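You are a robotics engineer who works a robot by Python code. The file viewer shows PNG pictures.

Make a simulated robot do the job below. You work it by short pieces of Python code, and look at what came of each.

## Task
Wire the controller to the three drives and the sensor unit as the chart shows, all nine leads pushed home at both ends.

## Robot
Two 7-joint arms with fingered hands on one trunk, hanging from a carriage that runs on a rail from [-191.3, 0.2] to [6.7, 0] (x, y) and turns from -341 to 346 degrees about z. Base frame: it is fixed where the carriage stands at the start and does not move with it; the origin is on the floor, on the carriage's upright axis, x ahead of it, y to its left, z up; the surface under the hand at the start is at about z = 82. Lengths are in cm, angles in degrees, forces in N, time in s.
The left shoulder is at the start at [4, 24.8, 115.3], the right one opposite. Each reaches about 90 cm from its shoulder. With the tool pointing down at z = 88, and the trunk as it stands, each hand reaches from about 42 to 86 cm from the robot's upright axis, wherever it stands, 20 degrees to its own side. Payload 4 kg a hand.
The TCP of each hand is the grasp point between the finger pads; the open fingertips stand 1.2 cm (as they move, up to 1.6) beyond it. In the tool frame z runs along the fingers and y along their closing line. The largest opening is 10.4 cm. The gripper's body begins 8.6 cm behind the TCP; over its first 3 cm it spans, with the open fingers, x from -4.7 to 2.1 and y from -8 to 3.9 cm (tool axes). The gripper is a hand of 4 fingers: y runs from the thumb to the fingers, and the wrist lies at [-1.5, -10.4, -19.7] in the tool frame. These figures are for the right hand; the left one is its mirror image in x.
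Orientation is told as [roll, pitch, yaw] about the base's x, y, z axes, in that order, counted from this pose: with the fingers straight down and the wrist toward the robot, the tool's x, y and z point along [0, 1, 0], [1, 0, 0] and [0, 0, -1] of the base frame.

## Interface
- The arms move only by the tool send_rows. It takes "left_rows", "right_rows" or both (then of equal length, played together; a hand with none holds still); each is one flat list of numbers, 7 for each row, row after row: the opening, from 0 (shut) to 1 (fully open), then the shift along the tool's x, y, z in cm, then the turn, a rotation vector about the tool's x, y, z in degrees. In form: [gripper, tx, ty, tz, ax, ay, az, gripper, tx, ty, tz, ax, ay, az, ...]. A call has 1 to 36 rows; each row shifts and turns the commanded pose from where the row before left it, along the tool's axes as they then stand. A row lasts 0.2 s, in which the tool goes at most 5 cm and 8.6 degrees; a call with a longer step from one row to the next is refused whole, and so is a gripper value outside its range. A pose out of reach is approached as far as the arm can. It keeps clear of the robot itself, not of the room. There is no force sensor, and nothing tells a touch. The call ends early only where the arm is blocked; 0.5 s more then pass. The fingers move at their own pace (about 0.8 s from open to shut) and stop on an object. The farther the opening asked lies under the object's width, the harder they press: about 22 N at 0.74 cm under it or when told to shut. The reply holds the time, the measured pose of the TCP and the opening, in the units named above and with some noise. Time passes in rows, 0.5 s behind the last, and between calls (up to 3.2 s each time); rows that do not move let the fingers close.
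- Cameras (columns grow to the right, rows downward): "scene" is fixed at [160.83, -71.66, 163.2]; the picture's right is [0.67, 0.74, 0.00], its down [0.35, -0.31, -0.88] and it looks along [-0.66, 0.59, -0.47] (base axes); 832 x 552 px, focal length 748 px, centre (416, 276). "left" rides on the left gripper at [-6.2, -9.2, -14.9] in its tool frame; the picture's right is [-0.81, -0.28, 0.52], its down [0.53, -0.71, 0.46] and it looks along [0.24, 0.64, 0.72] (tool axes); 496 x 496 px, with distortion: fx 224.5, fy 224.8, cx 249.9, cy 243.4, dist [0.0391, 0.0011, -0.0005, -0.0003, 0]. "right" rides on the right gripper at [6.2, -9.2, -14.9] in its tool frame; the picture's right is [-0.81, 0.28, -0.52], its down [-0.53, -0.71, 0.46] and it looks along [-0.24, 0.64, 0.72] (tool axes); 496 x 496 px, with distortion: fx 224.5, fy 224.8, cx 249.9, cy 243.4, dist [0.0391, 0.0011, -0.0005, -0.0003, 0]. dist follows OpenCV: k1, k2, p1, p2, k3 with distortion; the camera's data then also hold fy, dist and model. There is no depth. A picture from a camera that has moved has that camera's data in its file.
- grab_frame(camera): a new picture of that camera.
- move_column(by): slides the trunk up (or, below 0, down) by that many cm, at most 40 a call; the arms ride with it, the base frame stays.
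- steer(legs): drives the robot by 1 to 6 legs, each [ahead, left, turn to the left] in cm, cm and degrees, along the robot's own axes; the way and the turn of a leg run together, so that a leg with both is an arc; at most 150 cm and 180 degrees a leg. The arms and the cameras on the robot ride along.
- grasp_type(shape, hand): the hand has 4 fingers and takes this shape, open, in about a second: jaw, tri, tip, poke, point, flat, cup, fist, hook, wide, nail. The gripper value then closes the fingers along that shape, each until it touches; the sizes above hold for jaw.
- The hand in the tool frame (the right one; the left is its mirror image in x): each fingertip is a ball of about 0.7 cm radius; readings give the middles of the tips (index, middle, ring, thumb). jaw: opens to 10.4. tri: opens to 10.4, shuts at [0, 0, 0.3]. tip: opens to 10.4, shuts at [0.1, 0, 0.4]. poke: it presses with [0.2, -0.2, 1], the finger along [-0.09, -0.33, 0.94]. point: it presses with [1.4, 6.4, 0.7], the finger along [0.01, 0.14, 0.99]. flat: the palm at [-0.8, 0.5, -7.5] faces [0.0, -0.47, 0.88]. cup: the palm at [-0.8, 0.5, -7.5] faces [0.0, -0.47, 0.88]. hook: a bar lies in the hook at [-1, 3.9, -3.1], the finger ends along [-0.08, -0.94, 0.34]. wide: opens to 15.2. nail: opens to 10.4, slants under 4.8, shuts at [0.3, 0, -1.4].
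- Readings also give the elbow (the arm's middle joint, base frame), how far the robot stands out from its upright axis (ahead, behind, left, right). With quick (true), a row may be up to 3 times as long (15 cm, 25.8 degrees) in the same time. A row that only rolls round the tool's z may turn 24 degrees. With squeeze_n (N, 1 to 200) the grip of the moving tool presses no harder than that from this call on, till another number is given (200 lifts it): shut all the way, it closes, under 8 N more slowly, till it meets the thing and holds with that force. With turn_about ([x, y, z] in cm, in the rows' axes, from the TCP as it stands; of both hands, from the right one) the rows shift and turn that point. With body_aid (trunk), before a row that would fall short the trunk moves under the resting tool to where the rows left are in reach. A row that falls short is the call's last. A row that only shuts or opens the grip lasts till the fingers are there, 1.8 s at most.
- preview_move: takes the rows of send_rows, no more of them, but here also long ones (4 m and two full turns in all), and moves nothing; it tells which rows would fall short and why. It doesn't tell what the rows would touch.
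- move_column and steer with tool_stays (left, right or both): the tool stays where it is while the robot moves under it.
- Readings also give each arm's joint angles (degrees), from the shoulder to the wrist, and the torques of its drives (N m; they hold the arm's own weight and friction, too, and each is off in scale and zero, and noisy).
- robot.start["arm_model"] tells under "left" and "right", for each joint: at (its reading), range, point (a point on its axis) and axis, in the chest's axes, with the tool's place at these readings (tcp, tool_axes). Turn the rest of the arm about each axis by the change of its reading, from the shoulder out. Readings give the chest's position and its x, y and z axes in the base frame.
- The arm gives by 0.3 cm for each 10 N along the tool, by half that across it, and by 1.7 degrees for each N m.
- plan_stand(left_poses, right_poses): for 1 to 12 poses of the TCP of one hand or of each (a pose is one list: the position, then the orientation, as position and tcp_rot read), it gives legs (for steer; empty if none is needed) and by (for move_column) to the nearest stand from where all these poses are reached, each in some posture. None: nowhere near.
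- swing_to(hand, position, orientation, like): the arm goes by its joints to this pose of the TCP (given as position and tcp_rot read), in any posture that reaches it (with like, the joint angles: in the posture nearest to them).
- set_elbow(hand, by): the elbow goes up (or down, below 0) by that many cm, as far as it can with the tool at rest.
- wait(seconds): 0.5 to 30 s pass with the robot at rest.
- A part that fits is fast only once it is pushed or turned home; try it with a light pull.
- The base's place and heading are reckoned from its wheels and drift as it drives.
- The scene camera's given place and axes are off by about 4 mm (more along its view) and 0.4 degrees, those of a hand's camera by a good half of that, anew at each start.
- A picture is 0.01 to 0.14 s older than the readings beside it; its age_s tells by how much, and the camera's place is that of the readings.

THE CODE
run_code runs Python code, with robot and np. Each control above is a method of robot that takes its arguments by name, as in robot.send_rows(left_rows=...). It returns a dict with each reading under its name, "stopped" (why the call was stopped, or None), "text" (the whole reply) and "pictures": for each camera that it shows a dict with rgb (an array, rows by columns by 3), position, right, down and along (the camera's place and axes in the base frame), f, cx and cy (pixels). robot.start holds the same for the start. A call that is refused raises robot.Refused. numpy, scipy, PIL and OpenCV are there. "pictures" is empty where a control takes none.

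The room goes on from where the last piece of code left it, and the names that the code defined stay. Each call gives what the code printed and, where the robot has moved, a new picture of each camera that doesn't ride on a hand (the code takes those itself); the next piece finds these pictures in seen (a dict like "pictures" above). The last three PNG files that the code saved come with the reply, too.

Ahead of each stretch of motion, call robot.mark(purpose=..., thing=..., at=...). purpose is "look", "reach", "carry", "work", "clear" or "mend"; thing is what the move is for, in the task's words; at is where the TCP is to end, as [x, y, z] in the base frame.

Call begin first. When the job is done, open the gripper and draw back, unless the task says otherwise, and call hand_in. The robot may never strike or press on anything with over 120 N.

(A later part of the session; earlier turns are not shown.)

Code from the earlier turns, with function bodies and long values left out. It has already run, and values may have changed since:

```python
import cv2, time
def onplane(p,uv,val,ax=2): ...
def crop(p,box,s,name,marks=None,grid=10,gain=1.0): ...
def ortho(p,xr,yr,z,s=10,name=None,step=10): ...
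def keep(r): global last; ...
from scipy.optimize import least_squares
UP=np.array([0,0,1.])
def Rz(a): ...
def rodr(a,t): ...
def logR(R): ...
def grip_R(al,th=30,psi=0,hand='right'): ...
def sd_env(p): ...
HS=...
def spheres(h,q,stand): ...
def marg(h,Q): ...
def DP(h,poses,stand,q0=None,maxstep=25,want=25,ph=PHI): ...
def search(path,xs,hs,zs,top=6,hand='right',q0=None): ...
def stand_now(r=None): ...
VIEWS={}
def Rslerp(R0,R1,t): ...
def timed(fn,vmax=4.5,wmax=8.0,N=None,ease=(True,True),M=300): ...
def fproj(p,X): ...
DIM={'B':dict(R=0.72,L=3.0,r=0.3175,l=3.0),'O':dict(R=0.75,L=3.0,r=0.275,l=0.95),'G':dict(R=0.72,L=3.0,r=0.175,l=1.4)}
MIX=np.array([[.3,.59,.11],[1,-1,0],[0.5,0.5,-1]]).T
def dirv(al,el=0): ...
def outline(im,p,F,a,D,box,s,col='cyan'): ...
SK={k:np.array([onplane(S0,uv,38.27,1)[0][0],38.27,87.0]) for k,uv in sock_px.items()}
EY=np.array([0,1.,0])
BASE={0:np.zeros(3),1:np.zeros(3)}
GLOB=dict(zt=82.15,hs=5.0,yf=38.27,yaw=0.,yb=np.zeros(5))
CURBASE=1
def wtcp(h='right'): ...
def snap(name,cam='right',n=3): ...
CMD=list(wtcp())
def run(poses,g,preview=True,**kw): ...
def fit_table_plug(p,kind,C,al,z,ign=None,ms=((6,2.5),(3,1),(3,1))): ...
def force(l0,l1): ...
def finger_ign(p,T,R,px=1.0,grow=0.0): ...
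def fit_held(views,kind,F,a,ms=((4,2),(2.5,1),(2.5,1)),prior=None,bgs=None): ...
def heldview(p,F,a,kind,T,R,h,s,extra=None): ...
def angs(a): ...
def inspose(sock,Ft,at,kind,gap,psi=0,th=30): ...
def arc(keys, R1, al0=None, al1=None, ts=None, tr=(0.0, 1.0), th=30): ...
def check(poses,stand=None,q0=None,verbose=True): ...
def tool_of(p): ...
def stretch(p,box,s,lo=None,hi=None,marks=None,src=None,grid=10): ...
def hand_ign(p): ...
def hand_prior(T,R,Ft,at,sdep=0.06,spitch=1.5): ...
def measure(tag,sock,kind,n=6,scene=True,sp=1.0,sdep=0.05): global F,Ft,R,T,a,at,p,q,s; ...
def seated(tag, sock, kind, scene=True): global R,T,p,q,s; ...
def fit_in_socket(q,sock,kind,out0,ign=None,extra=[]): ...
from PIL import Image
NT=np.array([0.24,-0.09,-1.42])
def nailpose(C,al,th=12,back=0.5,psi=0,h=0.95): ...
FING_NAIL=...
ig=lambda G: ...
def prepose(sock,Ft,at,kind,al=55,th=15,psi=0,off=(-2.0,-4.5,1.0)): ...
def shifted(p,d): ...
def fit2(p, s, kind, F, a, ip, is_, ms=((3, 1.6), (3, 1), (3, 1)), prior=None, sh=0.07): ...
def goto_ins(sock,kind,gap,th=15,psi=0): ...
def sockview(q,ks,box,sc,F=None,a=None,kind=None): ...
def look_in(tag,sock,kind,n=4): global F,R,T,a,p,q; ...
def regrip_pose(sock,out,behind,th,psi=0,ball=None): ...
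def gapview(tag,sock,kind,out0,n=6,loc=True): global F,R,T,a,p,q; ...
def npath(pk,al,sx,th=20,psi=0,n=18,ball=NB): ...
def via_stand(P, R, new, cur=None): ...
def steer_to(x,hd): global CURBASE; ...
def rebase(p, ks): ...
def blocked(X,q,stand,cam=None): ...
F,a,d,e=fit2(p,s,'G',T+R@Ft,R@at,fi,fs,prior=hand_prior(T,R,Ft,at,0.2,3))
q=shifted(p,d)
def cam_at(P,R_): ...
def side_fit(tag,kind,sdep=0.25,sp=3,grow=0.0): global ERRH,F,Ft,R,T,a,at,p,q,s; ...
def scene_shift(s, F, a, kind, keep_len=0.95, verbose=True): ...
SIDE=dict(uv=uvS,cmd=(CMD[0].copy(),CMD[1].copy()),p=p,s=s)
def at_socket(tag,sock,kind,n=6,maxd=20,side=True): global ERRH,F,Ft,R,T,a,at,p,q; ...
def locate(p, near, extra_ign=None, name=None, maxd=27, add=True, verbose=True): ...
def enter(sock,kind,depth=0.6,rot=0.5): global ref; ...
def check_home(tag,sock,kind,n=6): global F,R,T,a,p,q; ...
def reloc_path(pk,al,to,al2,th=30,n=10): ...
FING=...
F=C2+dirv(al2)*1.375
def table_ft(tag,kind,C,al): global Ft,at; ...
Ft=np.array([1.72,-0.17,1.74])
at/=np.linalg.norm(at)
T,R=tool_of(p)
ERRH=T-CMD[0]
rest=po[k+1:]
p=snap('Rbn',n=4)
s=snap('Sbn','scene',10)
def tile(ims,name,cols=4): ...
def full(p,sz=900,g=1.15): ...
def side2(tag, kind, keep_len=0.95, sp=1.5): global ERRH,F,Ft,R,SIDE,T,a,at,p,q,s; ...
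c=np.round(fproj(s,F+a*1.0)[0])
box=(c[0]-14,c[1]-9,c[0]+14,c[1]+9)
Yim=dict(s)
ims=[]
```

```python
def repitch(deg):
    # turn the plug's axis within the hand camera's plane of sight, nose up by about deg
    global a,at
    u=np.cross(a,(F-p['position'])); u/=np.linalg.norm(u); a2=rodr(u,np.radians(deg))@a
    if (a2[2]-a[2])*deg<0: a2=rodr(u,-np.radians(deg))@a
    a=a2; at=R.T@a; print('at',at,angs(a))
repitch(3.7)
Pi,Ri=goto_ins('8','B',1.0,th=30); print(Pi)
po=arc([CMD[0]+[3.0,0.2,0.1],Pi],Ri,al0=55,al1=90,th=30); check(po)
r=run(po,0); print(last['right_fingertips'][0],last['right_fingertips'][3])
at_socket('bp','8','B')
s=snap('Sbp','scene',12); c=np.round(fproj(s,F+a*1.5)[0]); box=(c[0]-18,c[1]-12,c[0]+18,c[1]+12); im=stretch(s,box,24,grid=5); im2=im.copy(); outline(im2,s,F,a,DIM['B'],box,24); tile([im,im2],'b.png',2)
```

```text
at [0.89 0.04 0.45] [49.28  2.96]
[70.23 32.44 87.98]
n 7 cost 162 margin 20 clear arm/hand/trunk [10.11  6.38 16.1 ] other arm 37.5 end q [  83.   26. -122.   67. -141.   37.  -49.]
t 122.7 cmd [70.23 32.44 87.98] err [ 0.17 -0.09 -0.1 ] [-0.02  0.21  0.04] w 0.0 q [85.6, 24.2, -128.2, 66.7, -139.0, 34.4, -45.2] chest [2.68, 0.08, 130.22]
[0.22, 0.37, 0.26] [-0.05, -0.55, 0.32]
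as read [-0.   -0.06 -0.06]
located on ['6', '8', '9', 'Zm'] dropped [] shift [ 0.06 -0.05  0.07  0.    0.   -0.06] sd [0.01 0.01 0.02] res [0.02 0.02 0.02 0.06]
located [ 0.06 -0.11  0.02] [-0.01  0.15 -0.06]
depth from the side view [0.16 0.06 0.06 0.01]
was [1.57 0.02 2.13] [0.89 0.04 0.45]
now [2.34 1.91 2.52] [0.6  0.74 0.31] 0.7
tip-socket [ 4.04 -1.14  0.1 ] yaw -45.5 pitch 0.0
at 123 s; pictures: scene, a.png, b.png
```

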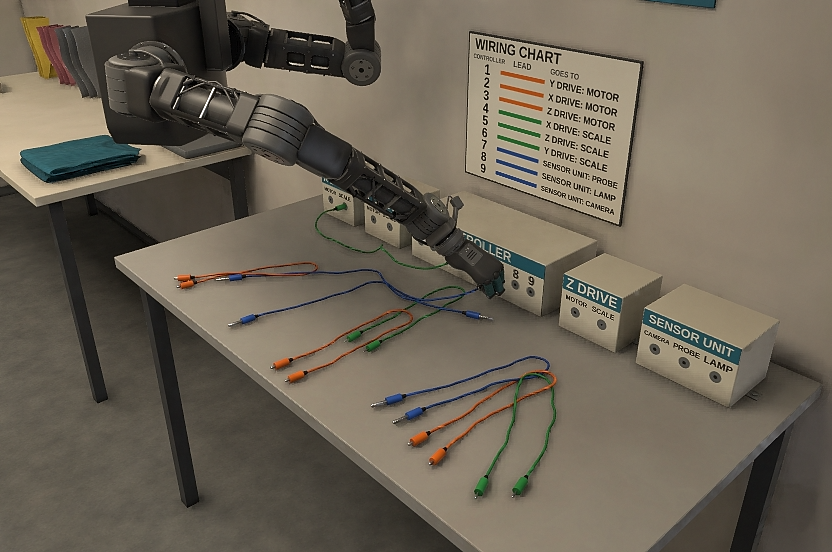

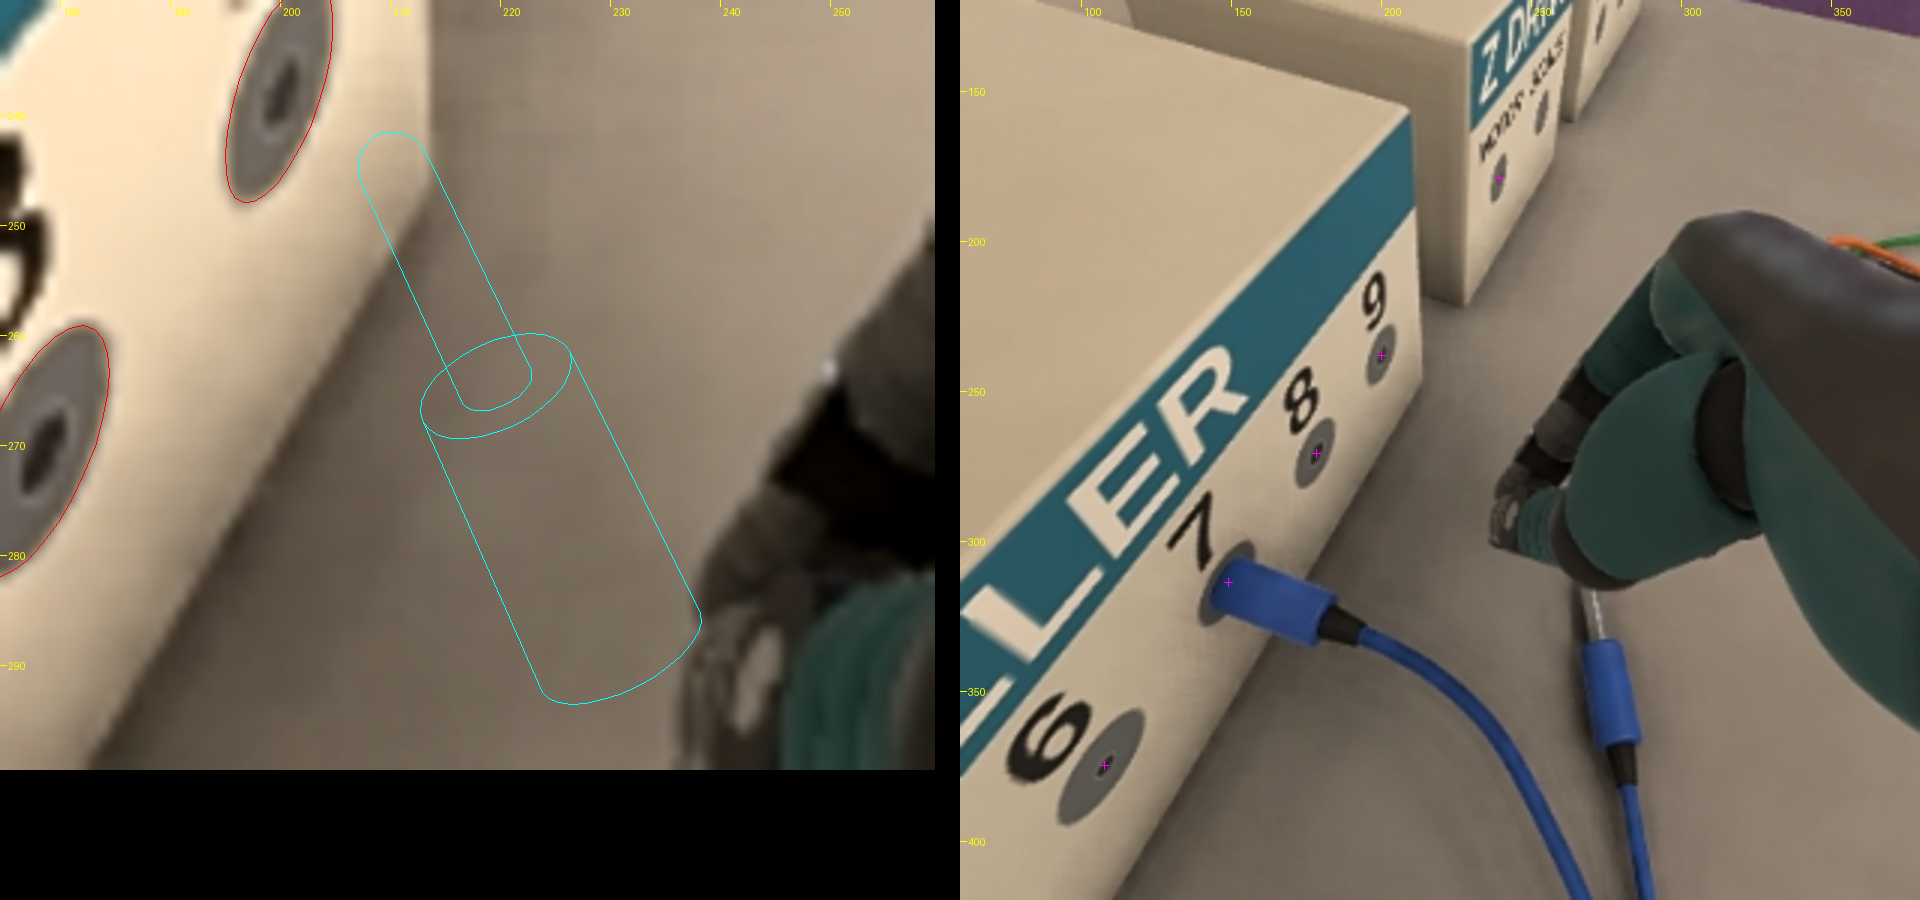

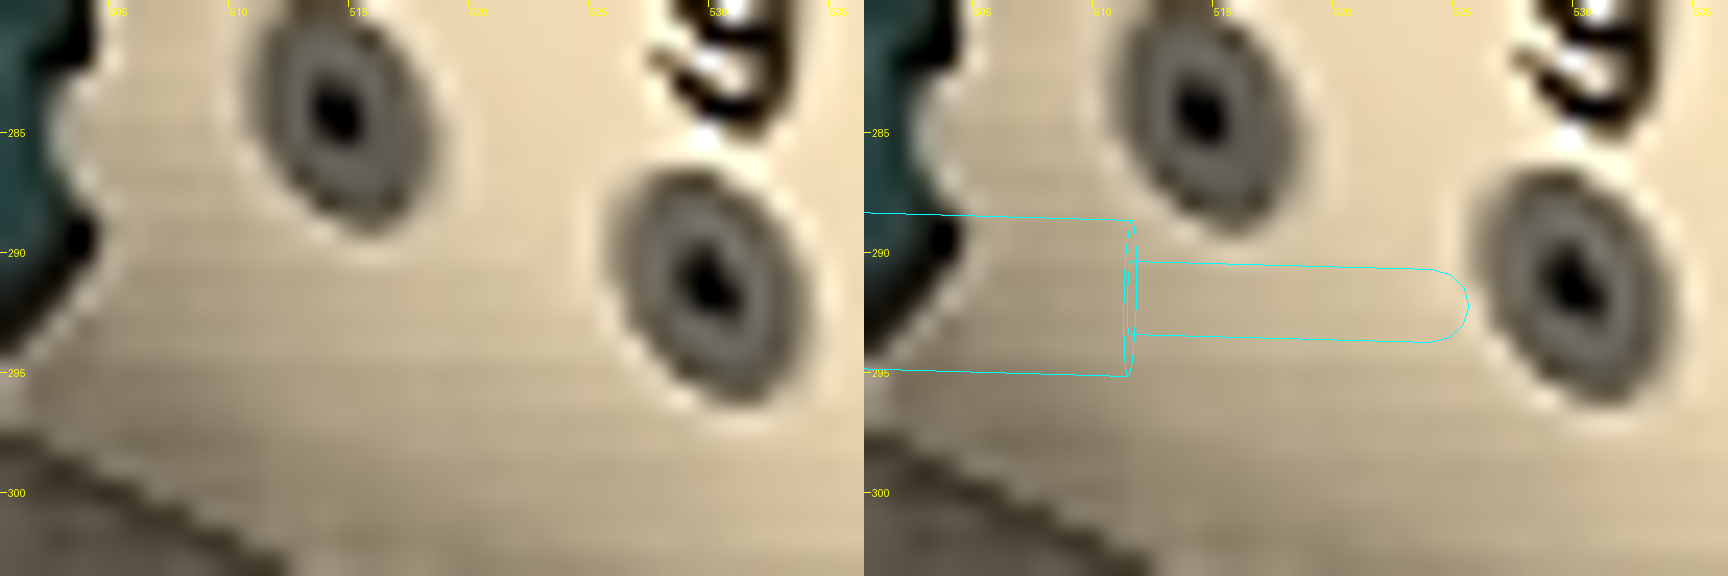

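```python
c0=onplane(q,(277,350),82.39)[0]; c1=onplane(q,(272,322),82.39)[0]; al=angs(c1-c0)[0]; print(c0,al)
C,al,e=fit_table_plug(q,'B',c0,al,GLOB['zt']+0.685,hand_ign(q)); print('hand',C,al,e)
Cs,als,e=fit_table_plug(s,'B',C,al,GLOB['zt']+0.685); print('scene',Cs,als,e)
# the neighbour's cord in space
for a_,b_ in []: pass
im=ortho(s,(0,80),(-16,40),GLOB['zt']+0.25,14,None,5); im2=ortho(q,(52,76),(18,40),GLOB['zt']+0.25,34,None,2); tile([im,im2],'a.png',2)
```

```text
[68.14 28.21 82.39] 25.121920327432136
hand [68.01 28.25 82.39] 25.42318136089649 2.9676716087103268
scene [67.98 28.39 82.39] 22.833145990966447 3.1840136430742136
at 123 s; pictures: a.png
```

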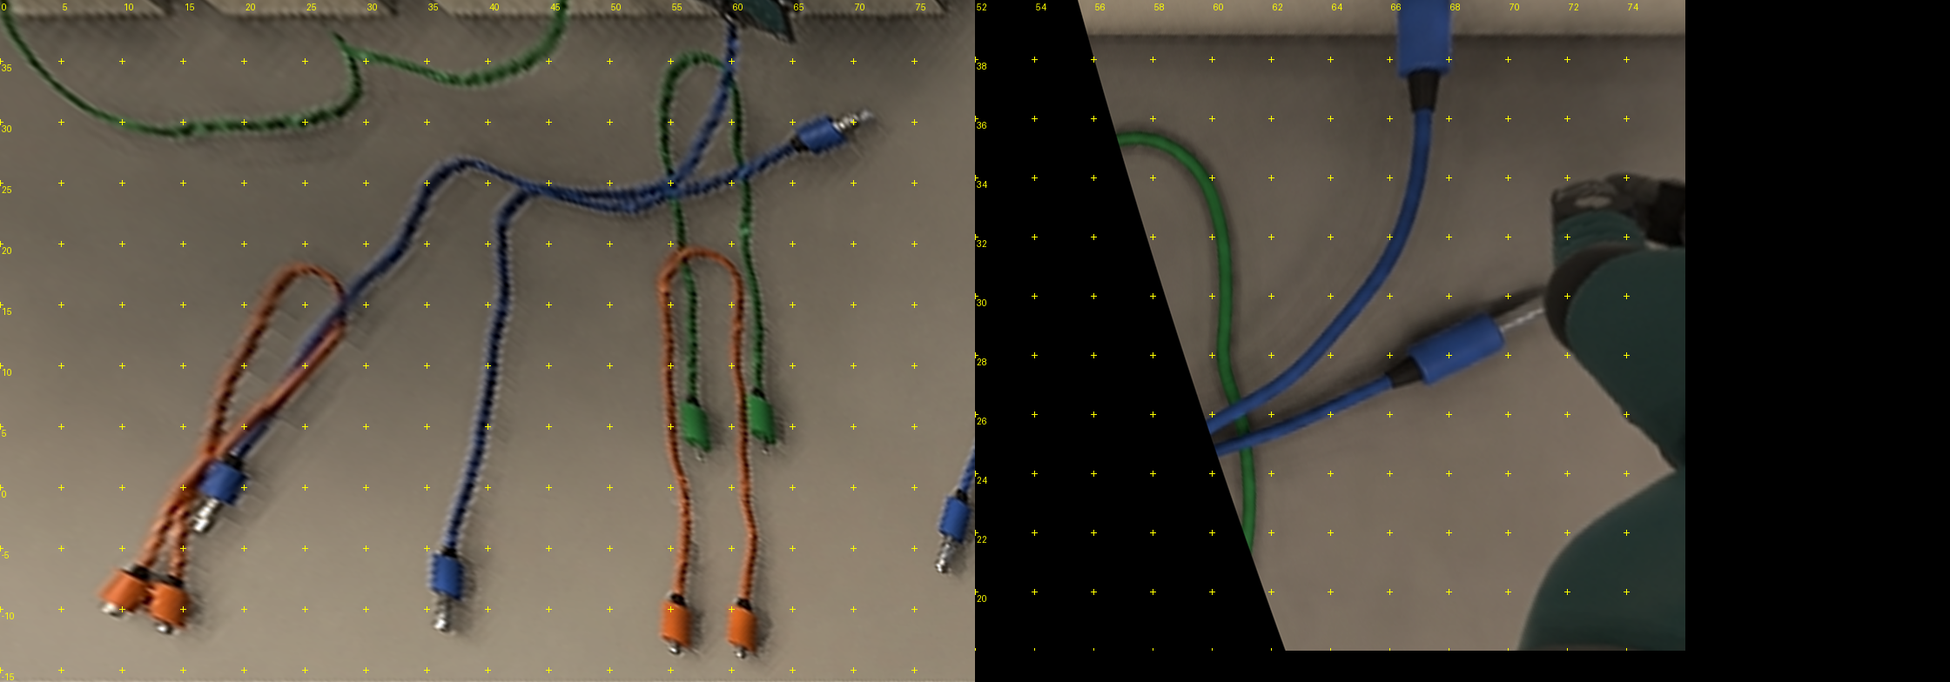

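```python
# the cord from socket 7, seen in the hand picture now and in an earlier scene picture
v=VIEWS['Sbn']; 
def cord_px(p,kind,box):
    I=p['flt']; c={'B':I[...,2]-I[...,0],'G':I[...,1]-I[...,0]*0.85-I[...,2]*0.15,'O':I[...,0]-I[...,2]*1.3}[kind]; return c
cs=cord_px(v,'B',None); pts=[]
for (x,y) in [(67.1,35.5),(66.9,34),(66.4,32),(65.3,30.3),(64.1,28.8),(62.7,27.3)]:
    X0=np.array([x,y,GLOB['zt']+0.25]); dr=q['position']-X0; dr/=dr[2]; best=[]
    for h in np.arange(0,5.2,0.1):
        X=X0+dr*h; uv=fproj(v,X)[0]; best.append((cv2.getRectSubPix(cs.astype(np.float32),(1,1),tuple(map(float,uv)))[0,0],h))
    h=max(best)[1]; pts.append(X0+dr*h)
B2C=np.array(pts); print(B2C)
def capsd(X,T,R,opn=0.0,model=None):
    d=[]
    for i,(a_,b_) in enumerate((model or FING)[:10]):
        sg=1 if i<3 else (-1 if i<6 else 0); A=T+R@(np.array(a_[:3])+[0,sg*opn,0]); B=T+R@(np.array(b_[:3])+[0,sg*opn*(0.0 if i in(2,5) else 1),0])
        t=np.clip((X-A)@(B-A)/((B-A)@(B-A)),0,1); d.append((np.linalg.norm(X-A-t[:,None]*(B-A),axis=1)-(a_[3]+(b_[3]-a_[3])*t)).min())
    return np.array(d)
FING_NAIL=[((0.3,1.15,-1.42,0.72),(0.35,2.8,-1.7,0.72)),((0.35,2.8,-1.7,0.75),(0.6,3.9,-3.9,0.9)),((0.6,3.9,-3.9,0.95),(1.1,3.3,-8,1.2)),
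 ((0.33,-1.2,-1.6,0.82),(0.3,-3.45,-1.88,0.92)),((0.3,-3.45,-1.88,0.92),(0.1,-4.4,-4.2,1.05)),((0.1,-4.4,-4.3,1.4),(0,-3,-8,2.0))]+FING_NAIL[6:]
dense=lambda P_,n=8: np.vstack([np.linspace(a_,b_,n) for a_,b_ in zip(P_[:-1],P_[1:])])
for th in (10,15,20):
    Pk,Rk=nailpose(C,al,th,back=0.35,h=0.9); print(th,'cord clearance',capsd(dense(B2C),Pk,Rk,0.5,FING_NAIL).round(1)-0.21)
Fn,an=np.array([1.85,0,-0.4]),np.array([0.94,0,0.34]); nb=np.linspace(SK['7'],SK['7']-EY*2.75,8)
for psi in (0,-10,-15,-20,-25):
    Pi,Ri=inspose('8',Fn,an,'B',-2.95,psi,20); print(psi,'plug 7',(capsd(nb,Pi,Ri,0.0,FING_NAIL)[:6]-0.685).round(2),'open',(capsd(nb,Pi,Ri,0.4,FING_NAIL)[3:6]-0.685).round(2))
    for st_ in [stand_now(),(6.7,40,130.2),(6.7,45,124),(6.7,55,124)]:
        r=DP('right',[(Pi-EY*4,Ri),(Pi+EY*1.3,Ri)],st_); print('    ',np.round(st_),None if r is None else np.round(r[1][-1]))
```

```text
[[65.81 34.47 86.66]
 [65.67 33.3  86.56]
 [65.35 31.73 86.26]
 [64.58 30.35 85.66]
 [63.63 29.07 85.26]
 [62.48 27.71 84.76]]
10 cord clearance [ 5.09  6.29  6.19  1.99 -0.21 -1.51  2.09  0.79  4.39  3.09]
15 cord clearance [ 5.09  6.29  5.99  1.99 -0.11 -1.31  1.99  0.59  4.29  3.09]
20 cord clearance [ 5.09  6.29  5.89  1.99 -0.01 -1.21  1.89  0.49  4.19  2.99]
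0 plug 7 [ 4.05  5.69  7.04 -0.4  -0.4   1.  ] open [-0.64 -0.64  1.04]
     [  3.  40. 130.] [ 55.   7. -56.  39.  12. -51.  88.]
     [  7.  40. 130.] [ 54.  12. -66.  51.  15. -57.  97.]
     [  7.  45. 124.] [ 65.  27. -82.  69.  29. -64. 107.]
     [  7.  55. 124.] [ 69.  44. -90.  82.  33. -65. 118.]
-10 plug 7 [4.1  5.74 7.26 0.18 0.18 1.74] open [0.05 0.05 1.78]
     [  3.  40. 130.] [ 57.   2. -42.  28.  17. -51.  73.]
     [  7.  40. 130.] [ 54.   9. -56.  45.  23. -57.  85.]
     [  7.  45. 124.] [ 64.  26. -76.  64.  41. -63.  99.]
     [  7.  55. 124.] [ 72.  45. -91.  78.  47. -60. 112.]
-15 plug 7 [4.11 5.74 7.34 0.49 0.49 2.11] open [0.39 0.39 2.15]
     [  3.  40. 130.] None
     [  7.  40. 130.] [ 52.   4. -42.  41.  20. -60.  76.]
     [  7.  45. 124.] [ 66.  26. -77.  61.  48. -62.  95.]
     [  7.  55. 124.] [ 32.   2.   6.  76.  -8. -80.  57.]
-20 plug 7 [4.12 5.74 7.4  0.8  0.8  2.47] open [0.74 0.73 2.52]
     [  3.  40. 130.] None
     [  7.  40. 130.] [ 54.   2. -37.  35.  23. -60.  70.]
     [  7.  45. 124.] [ 44.   3. -14.  57.   6. -77.  65.]
     [  7.  55. 124.] [ 34.   3.   6.  73.  -4. -83.  57.]
-25 plug 7 [4.11 5.71 7.45 1.11 1.11 2.83] open [1.07 1.07 2.89]
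     [  3.  40. 130.] None
     [  7.  40. 130.] [ 59.   1. -42.  25.  34. -58.  67.]
     [  7.  45. 124.] [ 47.   2.  -9.  53.   7. -78.  62.]
     [  7.  55. 124.] [ 37.   2.  10.  69.  -3. -85.  55.]
at 123 s; pictures: none, as the robot has not moved
```

```python
print(HS)
ERR=np.array([0.06,-0.11,0.02])
C=np.array([68.0,28.28,82.39]); al=25.0
for th in (15,20):
    Pk,Rk=nailpose(C,al,th,back=0.4,h=0.62); Pk=Pk-ERR; av=dirv(al)
    W1=Pk+av*2.6+UP*9
    po1=arc([CMD[0]+[0.2,-0.8,1.3],W1],Rk,al0=90,al1=25,th=th)
    po2=[(Pk+av*2.8+UP*h,Rk) for h in (7.5,5.5,3.5,2.0)]+[(Pk+av*1.5+UP*1.0,Rk),(Pk+av*0.3+UP*0.7,Rk),(Pk+UP*0.3,Rk),(Pk,Rk)]
    c,Q=check(po1+po2); print(th,np.round(Q[-1]))
    S=spheres('right',Q[-1],stand_now()); print((sd_env(S[:,:3])-S[:,3]).round(1))
    Fn,an=np.array([1.85,0,-0.4]),np.array([np.cos(np.radians(th)),0,np.sin(np.radians(th))])
    for st_ in [(6.7,40,130.2),(6.7,45,130.2),(6.7,45,125),(6.7,50,130.2)]:
        Pp,Rp=prepose('8',Fn,an,'B',al=55,th=th,psi=-8); Pi,Ri=inspose('8',Fn,an,'B',1.0,-12,th)
        pa=[(Pp,Rp)]+timed(lambda t:(Pp+(Pi-Pp)*t,Rslerp(Rp,Ri,t)))+[(Pi+EY*d,Ri) for d in (1,2,3,4,5.4)]
        r=DP('right',pa,st_,np.array([85,20,-125,75,-125,75,-5.])); print('   ',st_,None if r is None else (round(r[0]),marg('right',r[1]).min().round(),np.round(r[1][0]),np.round(r[1][-1])))
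```

```text
[[ -2.9    2.55  -3.2    0.9 ]
 [ -2.65  -0.7   -3.     0.85]
 [ -1.05   3.4   -2.9    0.9 ]
 [ -3.3    3.    -8.     1.4 ]
 [  1.1    3.    -8.     1.4 ]
 [  0.5    3.2   -3.3    0.9 ]
 [  0.    -3.    -2.5    0.9 ]
 [  0.3   -3.5   -6.5    1.7 ]
 [ -1.2   -1.    -9.5    3.3 ]
 [ -1.5   -5.6  -13.3    4.2 ]
 [  6.4   -9.8  -15.6    2.2 ]
 [  3.5   -7.5  -14.5    1.  ]]
no IK
Traceback (most recent call last):
  File "code123", line 10, in <module>
    c,Q=check(po1+po2); print(th,np.round(Q[-1]))
    ^^^
TypeError: cannot unpack non-iterable NoneType object
at 123 s; pictures: none, as the robot has not moved
```

```python
def full_path(C,al,th,sock,kind,psi,back=0.4):
    Pk,Rk=nailpose(C,al,th,back=back,h=0.6); Fn=NT+np.array([np.cos(np.radians(th)),0,np.sin(np.radians(th))])*(1.375+back)+[0,0,0.5]; an=np.array([np.cos(np.radians(th)),0,np.sin(np.radians(th))])
    Pi,Ri=inspose(sock,Fn,an,kind,1.0,psi,th); n=max(4,int(abs(90-al)/9))
    pa=[(Pk+UP*5,Rk),(Pk,Rk),(Pk+UP*4,Rk)]
    for t in np.linspace(0,1,n+1)[1:]: pa.append((Pk+(Pi-Pk)*t+UP*(4*(1-t)+min(6,np.linalg.norm(Pi-Pk)/8)*np.sin(np.pi*t)),grip_R(al+(90-al)*t,th,psi*t)))
    return pa+[(Pi+EY*d,Ri) for d in (1.5,1+DIM[kind]['l']+1.4)]
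for th in (15,20):
    print(th); r=search(full_path(C,al,th,'8','B',-12),[2.6,6.7],[40,50,60,70],[130,124,118],top=7)
```

```text
15
  261 (6.7, 60, 130) 22 [  76.   39. -110.   75. -115.   93.   -6.] [  81.   49. -115.   87. -129.   72.  -31.] [  80.   45. -114.   73. -122.   50.  -64.] [ 5.12  4.34 19.19]
  262 (6.7, 70, 130) 22 [  76.   55. -110.   86. -115.   93.   -1.] [  81.   65. -117.   97. -132.   72.  -27.] [  81.   61. -116.   84. -126.   51.  -58.] [ 5.12  4.34 21.68]
  264 (2.6, 70, 130) 23 [  71.   56. -104.   80. -119.   92.   -8.] [  75.   67. -108.   91. -132.   70.  -34.] [  76.   61. -109.   77. -123.   49.  -67.] [ 5.12  4.34 21.74]
  272 (6.7, 50, 124) 23 [  88.   24. -120.   69. -105.   92.  -11.] [  91.   35. -120.   83. -119.   72.  -36.] [  89.   30. -118.   67. -110.   52.  -72.] [ 5.13  4.35 17.28]
  275 (2.6, 60, 124) 20 [  84.   43. -113.   76. -112.   95.  -12.] [  90.   53. -119.   87. -123.   72.  -38.] [  88.   47. -117.   72. -113.   51.  -73.] [ 5.12  4.35 20.08]
  277 (2.6, 60, 130) 23 [  73.   40. -105.   68. -119.   92.  -13.] [  77.   51. -109.   81. -130.   70.  -38.] [  77.   44. -108.   65. -119.   48.  -74.] [ 5.12  4.35 19.12]
  278 (6.7, 60, 124) 20 [  88.   41. -118.   82. -108.   95.   -5.] [  90.   53. -117.   94. -125.   76.  -33.] [  88.   48. -116.   80. -118.   55.  -65.] [ 5.12  4.34 19.97]
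20
  273 (6.7, 60, 130) 21 [  75.   40. -110.   77. -120.   94.   -1.] [  80.   51. -115.   90. -134.   70.  -25.] [  80.   47. -115.   76. -126.   46.  -57.] [ 4.81  4.43 19.22]
  278 (2.6, 70, 130) 22 [  70.   57. -103.   82. -124.   93.   -3.] [  73.   68. -108.   93. -137.   68.  -28.] [  75.   63. -109.   79. -127.   44.  -61.] [ 4.81  4.43 21.78]
  280 (6.7, 70, 130) 21 [  74.   55. -110.   88. -120.   94.    4.] [  80.   67. -117.   99. -137.   71.  -21.] [  81.   63. -117.   86. -131.   47.  -51.] [ 4.81  4.43 21.68]
  286 (6.7, 50, 124) 22 [  88.   25. -120.   72. -109.   92.   -5.] [  91.   37. -121.   86. -124.   70.  -30.] [  89.   32. -120.   70. -114.   47.  -65.] [ 4.81  4.43 17.39]
  289 (2.6, 60, 130) 23 [  72.   41. -105.   71. -124.   92.   -8.] [  76.   52. -109.   84. -135.   68.  -32.] [  76.   46. -109.   68. -122.   44.  -67.] [ 4.81  4.43 19.21]
  293 (2.6, 60, 124) 20 [  84.   44. -112.   79. -117.   95.   -7.] [  90.   54. -120.   90. -128.   69.  -32.] [  89.   49. -118.   75. -116.   47.  -67.] [ 4.81  4.43 20.19]
  295 (6.7, 50, 130) 24 [  77.   22. -114.   64. -116.   90.   -7.] [  83.   34. -120.   79. -129.   66.  -28.] [  81.   29. -119.   63. -117.   43.  -64.] [ 4.81  4.43 16.48]
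at 123 s; pictures: none, as the robot has not moved
```

```python
robot.mark(purpose='mend',thing='blue lead, fallen plug for controller socket 8',at=[67.6,28.1,80.9])
def steer_to(x,hd,**kw):
    global CURBASE
    x0,_,h0=last['robot x, y, heading']; m=np.radians((h0+hd)/2); d=x-x0
    r=keep(robot.steer(legs=[[float(d*np.cos(m)),float(-d*np.sin(m)),float(hd-h0)]],**kw))
    n=max(BASE)+1; BASE[n]=BASE[CURBASE].copy(); CURBASE=n; CMD[:]=wtcp()
    print(r['time'],r['stopped'],r['robot x, y, heading'],r['chest position'],'tcp',CMD[0],'q',r['right_joint angles']); return r
steer_to(4.0,60,tool_stays='right')
p=snap('Rbq',n=6); T,R=tool_of(p); print('as read',T-CMD[0],np.degrees(logR(R@CMD[1].T)))
q=locate(p,'8',None,None,maxd=25); T,R=tool_of(q); ERR=T-CMD[0]; print(ERR,np.degrees(logR(R@CMD[1].T)))
C,al,e=fit_table_plug(q,'B',C,al,GLOB['zt']+0.685,hand_ign(q)); print('hand',C,al,e)
```

```text
126.2 None [4.06, -0.15, 59.8] [4.13, -0.1, 130.21] tcp [70.39 32.04 87.89] q [89.0, 57.3, -130.1, 92.0, -155.1, 44.4, -32.2]
as read [-0.13  0.14  0.04] [-0.01 -0.08  0.02]
located on ['6', '8', '9', 'Zm', 'Zs'] dropped [] shift [ 0.12 -0.1   0.06  0.    0.02 -0.13] sd [0.01 0.01 0.02] res [0.04 0.03 0.02 0.02 0.09]
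[-0.02  0.04  0.09] [-0.01 -0.06 -0.11]
hand [68.   28.26 82.39] 25.478216378387984 2.482796703595206
at 126 s; pictures: scene
```

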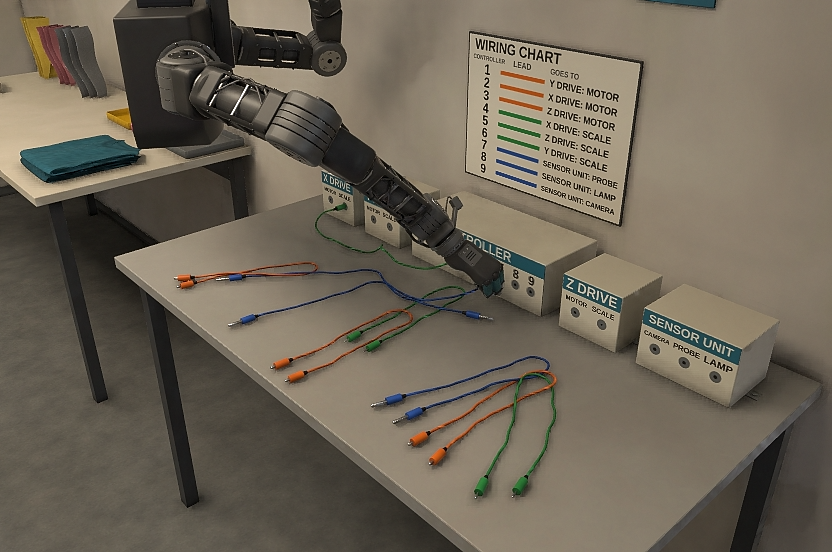

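```python
def adopt(p,q):
    # put the located pose into the base's drift
    T0,R0_=tool_of(p); T1,R1=tool_of(q); c=np.array([last['robot x, y, heading'][0],0,0]); dz=np.degrees(logR(R1@R0_.T))[2]
    r=least_squares(lambda d:np.r_[((Rz(d[2])@(T0-c)+c)[:2]+d[:2]-T1[:2])/0.04,(d[2]-dz)/0.08,d/[0.3,0.1,0.3]],np.zeros(3)); BASE[CURBASE]=BASE[CURBASE]+r.x; print('base',BASE[CURBASE])
adopt(p,q)
th=20; Pk,Rk=nailpose(C,al,th,back=0.4,h=0.62); Pk=Pk-ERR; av=dirv(al)
W1=Pk+av*2.6+UP*9
po1=arc([CMD[0]+[0.0,-0.9,1.2],W1],Rk,al0=90,al1=25,th=th)
po2=[(Pk+av*2.8+UP*h,Rk) for h in (8,6.5,5,3.5,2.2)]+[(Pk+av*1.6+UP*1.2,Rk),(Pk+av*0.35+UP*0.85,Rk),(Pk+UP*0.4,Rk),(Pk,Rk)]
c,Q=check(po1+po2); S=spheres('right',Q[-1],stand_now()); print((sd_env(S[:,:3])-S[:,3]).round(1))
if c<1500:
    r=run(po1,0.3)
    r=keep(robot.grasp_type(shape='nail',hand='right')); FING=FING_NAIL
    ref=dict(last)
    r=run(po2,0.21,squeeze_n=200)
    print(force(ref,last)[0], last['right_fingertips'])
    p=snap('Rbr',n=4); s=snap('Sbr','scene',4); c2=np.round(fproj(s,C)[0])
    tile([crop(p,(180,220,310,350),6,None,gain=1.4),crop(s,(c2[0]-35,c2[1]-45,c2[0]+35,c2[1]+15),13,None,gain=1.5)],'a.png',2)
```

```text
base [ 0.07 -0.15 -0.01]
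n 19 cost 287 margin 11 clear arm/hand/trunk [ 0.8  -0.02 18.09] other arm 42.6 end q [  72.   34. -115.   65. -118.   84.   -4.]
[41.3 39.5 37.4 34.9 31.1 28.6 22.5 15.7  8.8  0.8  0.  -0.   0.4  3.9  5.4  1.3  0.4  3.4  4.1  4.   1.2  3.8]
t 128.5 cmd [70.27 29.2  89.82] err [-0.01 -0.03  0.1 ] [-0.09  0.18 -0.19] w 2.98 q [80.5, 39.4, -112.0, 71.2, -116.9, 91.9, -8.9] chest [4.13, 0.08, 130.41]
t 131.7 cmd [67.93 28.08 80.82] err [ 0.19 -0.05  0.39] [ 0.    0.22 -0.19] w 2.17 q [71.5, 34.3, -113.1, 64.6, -118.9, 85.2, -4.6] chest [4.17, 0.08, 130.42]
[-1.01  0.56  9.22] [[0.34, 1.66, -1.42], [-0.9, -0.42, -4.78], [-2.46, -0.68, -5.47], [0.29, -1.78, -1.65]]
at 132 s; pictures: scene, a.png
```

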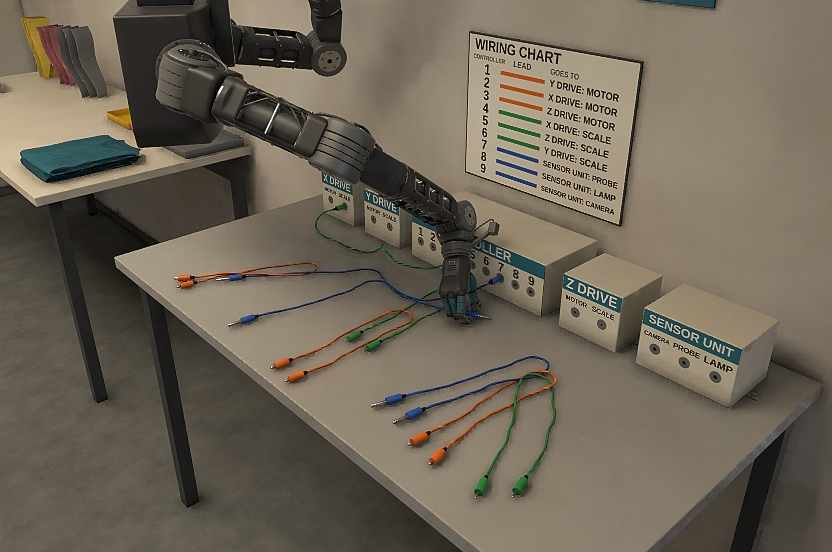

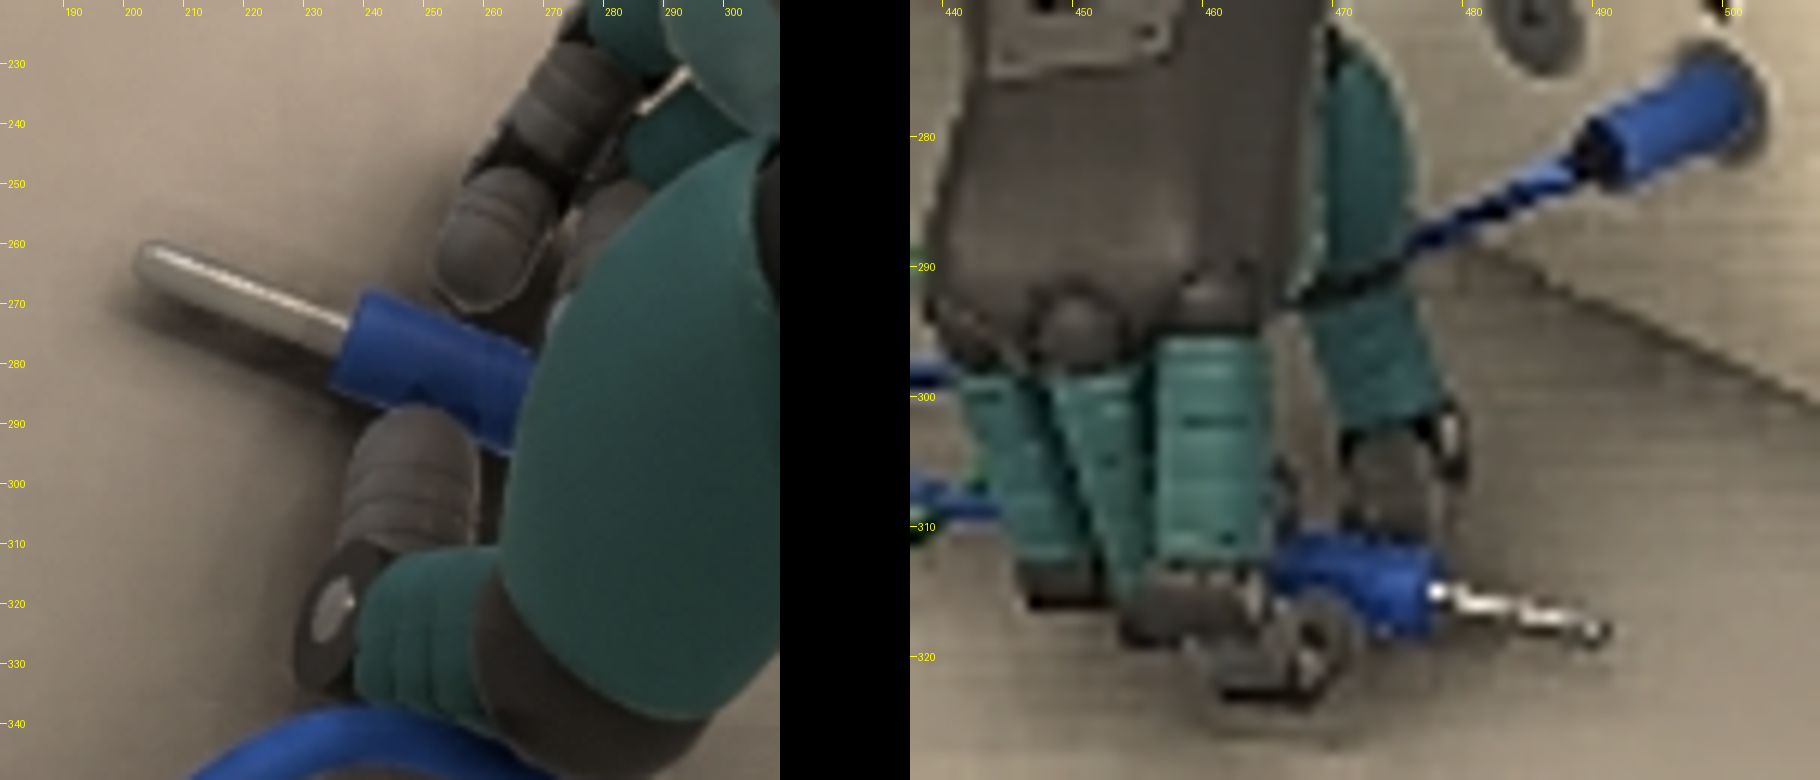

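```python
T,R=tool_of(p); s=snap('Sbr','scene',16)
mk=fproj(s,np.array([T+R@np.array(x[:3]) for x in (FING[4][0],FING[4][1],FING[5][1])])); 
tile([crop(p,(130,280,400,496),4,None,gain=1.6,grid=20,marks=fproj(p,B2C)),crop(s,(430,270,510,325),12,None,gain=1.8,marks=np.vstack([mk,fproj(s,B2C)]))],'a.png',2)
```

```text
at 132 s; pictures: a.png
```

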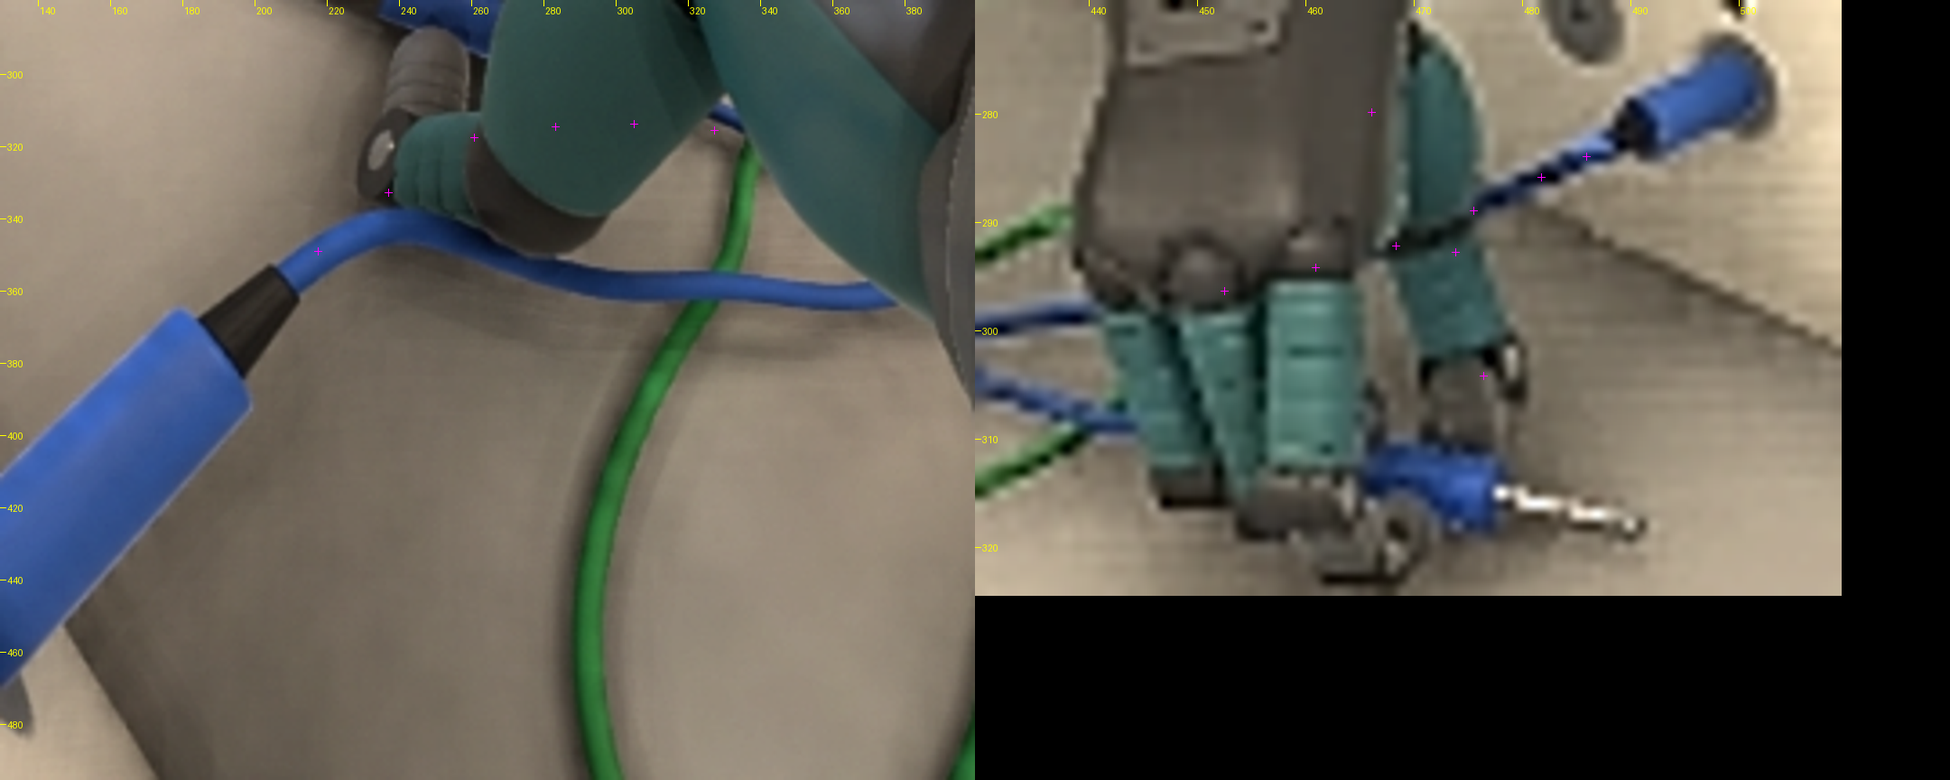

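```python
r=keep(robot.send_rows(right_rows=[0,0,0,0,0,0,0],squeeze_n=16)); print(r['time'],r['right_gripper_width'],r['right_fingertips'][0],r['right_fingertips'][3],force(ref,last)[0])
tp=np.array(last['right_fingertips'])
if np.linalg.norm(tp[0]-tp[3])>2.6:
    r=keep(robot.send_rows(right_rows=[0,0,0,0,0,0,0])); print(r['time'],r['right_gripper_width'],r['right_fingertips'][0],r['right_fingertips'][3],force(ref,last)[0])
table_ft('bs','B',C,al)
robot.mark(purpose='carry',thing='blue lead, plug to controller socket 8',at=[70.1,33.0,85.6])
Pp,Rp=prepose('8',Ft,at,'B',al=55,th=20,psi=-8,off=(1.2,-4.0,0.5)); print(Pp)
P0,R0_=CMD[0].copy(),CMD[1].copy()
up=[(P0+UP*0.5,R0_),(P0+UP*1.3+av*0.1,R0_),(P0+UP*2.3+av*0.6,R0_)]
CMD[:]=up[-1]; po=arc([(up[-1][0]+Pp)/2+[0.4,0,0.5],Pp],Rp,al0=25,al1=55,th=20); CMD[:]=[P0,R0_]
check(up+po)
r=run(up,0); print(last['right_fingertips'][0],last['right_fingertips'][3])
if last['right_gripper_width']>0.6:
    r=run(po,0,squeeze_n=200); print(last['right_fingertips'][0],last['right_fingertips'][3])
    side2('bt','B',keep_len=0.6)
```

```text
132.4 1.46 [0.34, 1.14, -1.41] [0.28, -1.59, -1.58] [-0.45 -0.42  9.46]
133.1 0.93 [0.61, 1.0, -1.4] [0.44, -1.28, -1.64] [-0.95  1.98  7.76]
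on the table [ 1.61 -0.06 -0.57] [ 0.94 -0.06  0.34] 2.5
[68.74 31.44 86.15]
n 8 cost 54 margin 26 clear arm/hand/trunk [ 1.14  0.48 18.17] other arm 42.6 end q [  83.   45. -121.   82. -124.   70.  -20.]
t 134.2 cmd [68.47 28.34 83.12] err [ 0.18 -0.    0.09] [-0.22  0.23 -0.09] w 0.76 q [73.6, 35.8, -112.9, 66.5, -118.6, 86.8, -5.6] chest [4.12, 0.06, 130.41]
[0.25, 0.99, -1.28] [0.21, -1.23, -1.52]
t 135.6 cmd [68.74 31.44 86.15] err [ 0.07  0.09 -0.04] [-0.07  0.08 -0.39] w 0.77 q [79.3, 46.2, -114.3, 80.8, -126.8, 72.1, -21.6] chest [4.12, 0.05, 130.41]
[0.47, 0.94, -1.28] [0.21, -1.23, -1.52]
was [ 1.61 -0.06 -0.57] [ 0.94 -0.06  0.34]
hand only [ 1.58 -0.25 -0.58] [ 0.94 -0.08  0.34] 2.9
{'c': array([0.2 , 0.34]), 'y': array([-0.16,  0.46]), 'yc': array([0.06, 0.36])} front at [493.34 290.86]
depth, hand shift [ 0.05  0.02 -0.   -0.02]
Ft [ 1.57 -0.23 -0.55] at [ 0.94 -0.08  0.34] angles [55.65  0.1 ] T-CMD [0.15 0.08 0.01]
at 136 s; pictures: scene, a.png
```

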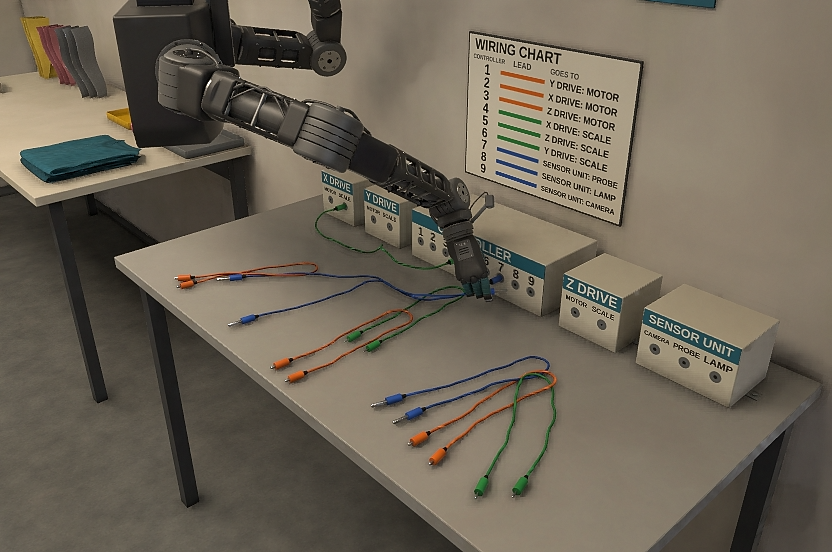

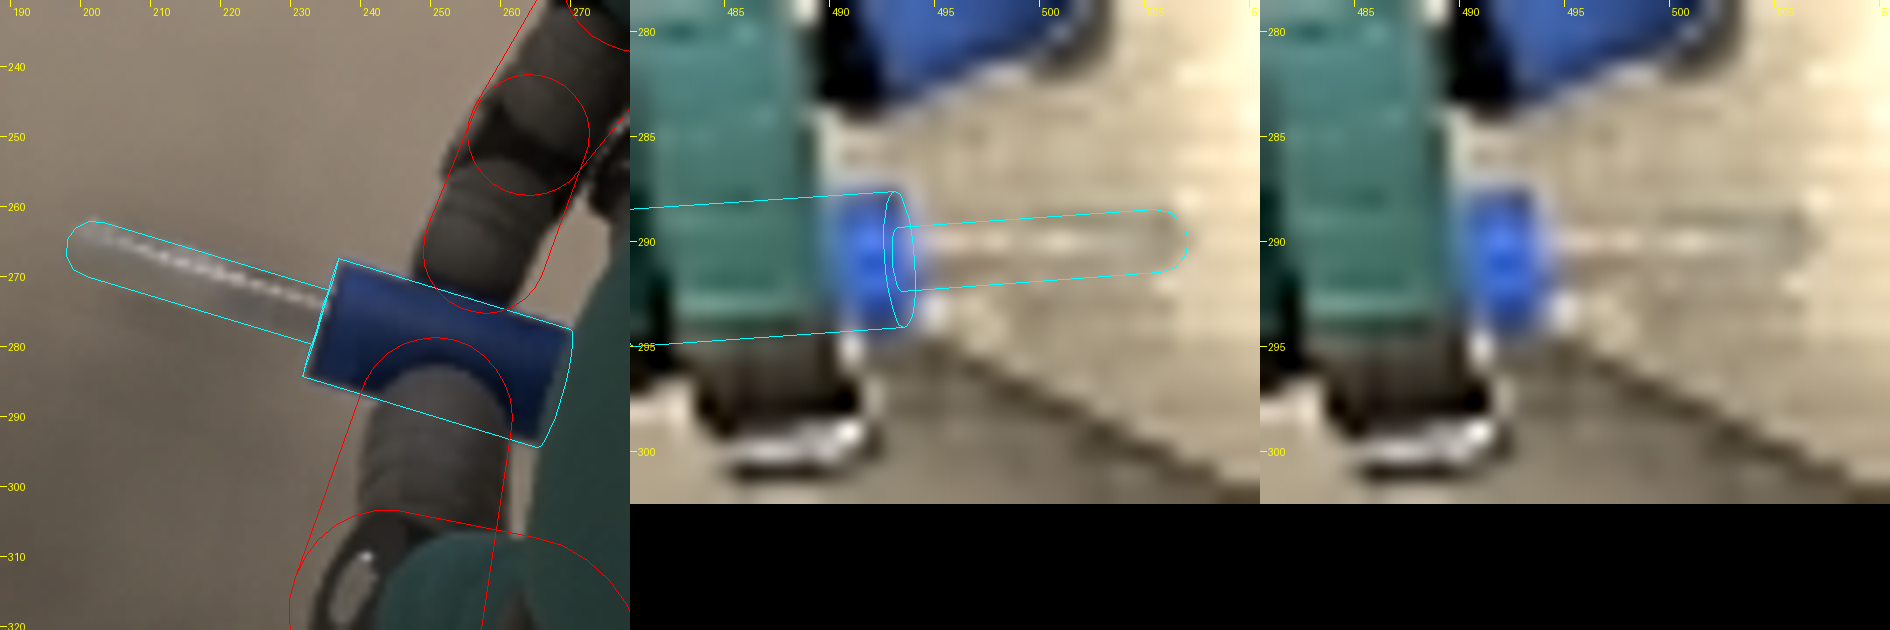

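```python
Pi,Ri=goto_ins('8','B',0.8,th=20,psi=-12); print(Pi)
po=arc([(CMD[0]+Pi)/2+[0.3,-0.2,0.1],Pi],Ri,al0=55,al1=90,th=20); check(po)
r=run(po,0); print(last['right_fingertips'][0],last['right_fingertips'][3])
at_socket('bu','8','B')
```

```text
[69.89 33.7  85.66]
n 6 cost 85 margin 29 clear arm/hand/trunk [ 8.78  4.39 20.7 ] other arm 42.6 end q [  82.   52. -118.   80. -127.   46.  -54.]
t 137.2 cmd [69.89 33.7  85.66] err [ 0.02 -0.01  0.02] [ 0.13  0.05 -0.32] w 0.77 q [82.5, 51.9, -118.7, 80.2, -126.7, 46.6, -54.1] chest [4.2, 0.02, 130.08]
[0.47, 0.94, -1.28] [0.21, -1.23, -1.52]
as read [ 0.02 -0.02  0.06]
located on ['6', '8', '9', 'Zm'] dropped [] shift [ 0.03  0.16  0.06  0.   -0.04  0.03] sd [0.01 0.01 0.02] res [0.05 0.03 0.03 0.22]
located [0.06 0.14 0.13] [ 0.19 -0.04 -0.25]
depth from the side view [ 0.14  0.02  0.01 -0.01]
was [ 1.53 -0.16 -0.43] [ 0.94 -0.08  0.34]
now [ 1.55 -0.15 -0.43] [ 0.94 -0.07  0.33] 2.7
tip-socket [-0.   -0.73  0.02] yaw -0.6 pitch 0.5
at 138 s; pictures: scene, a.png
```

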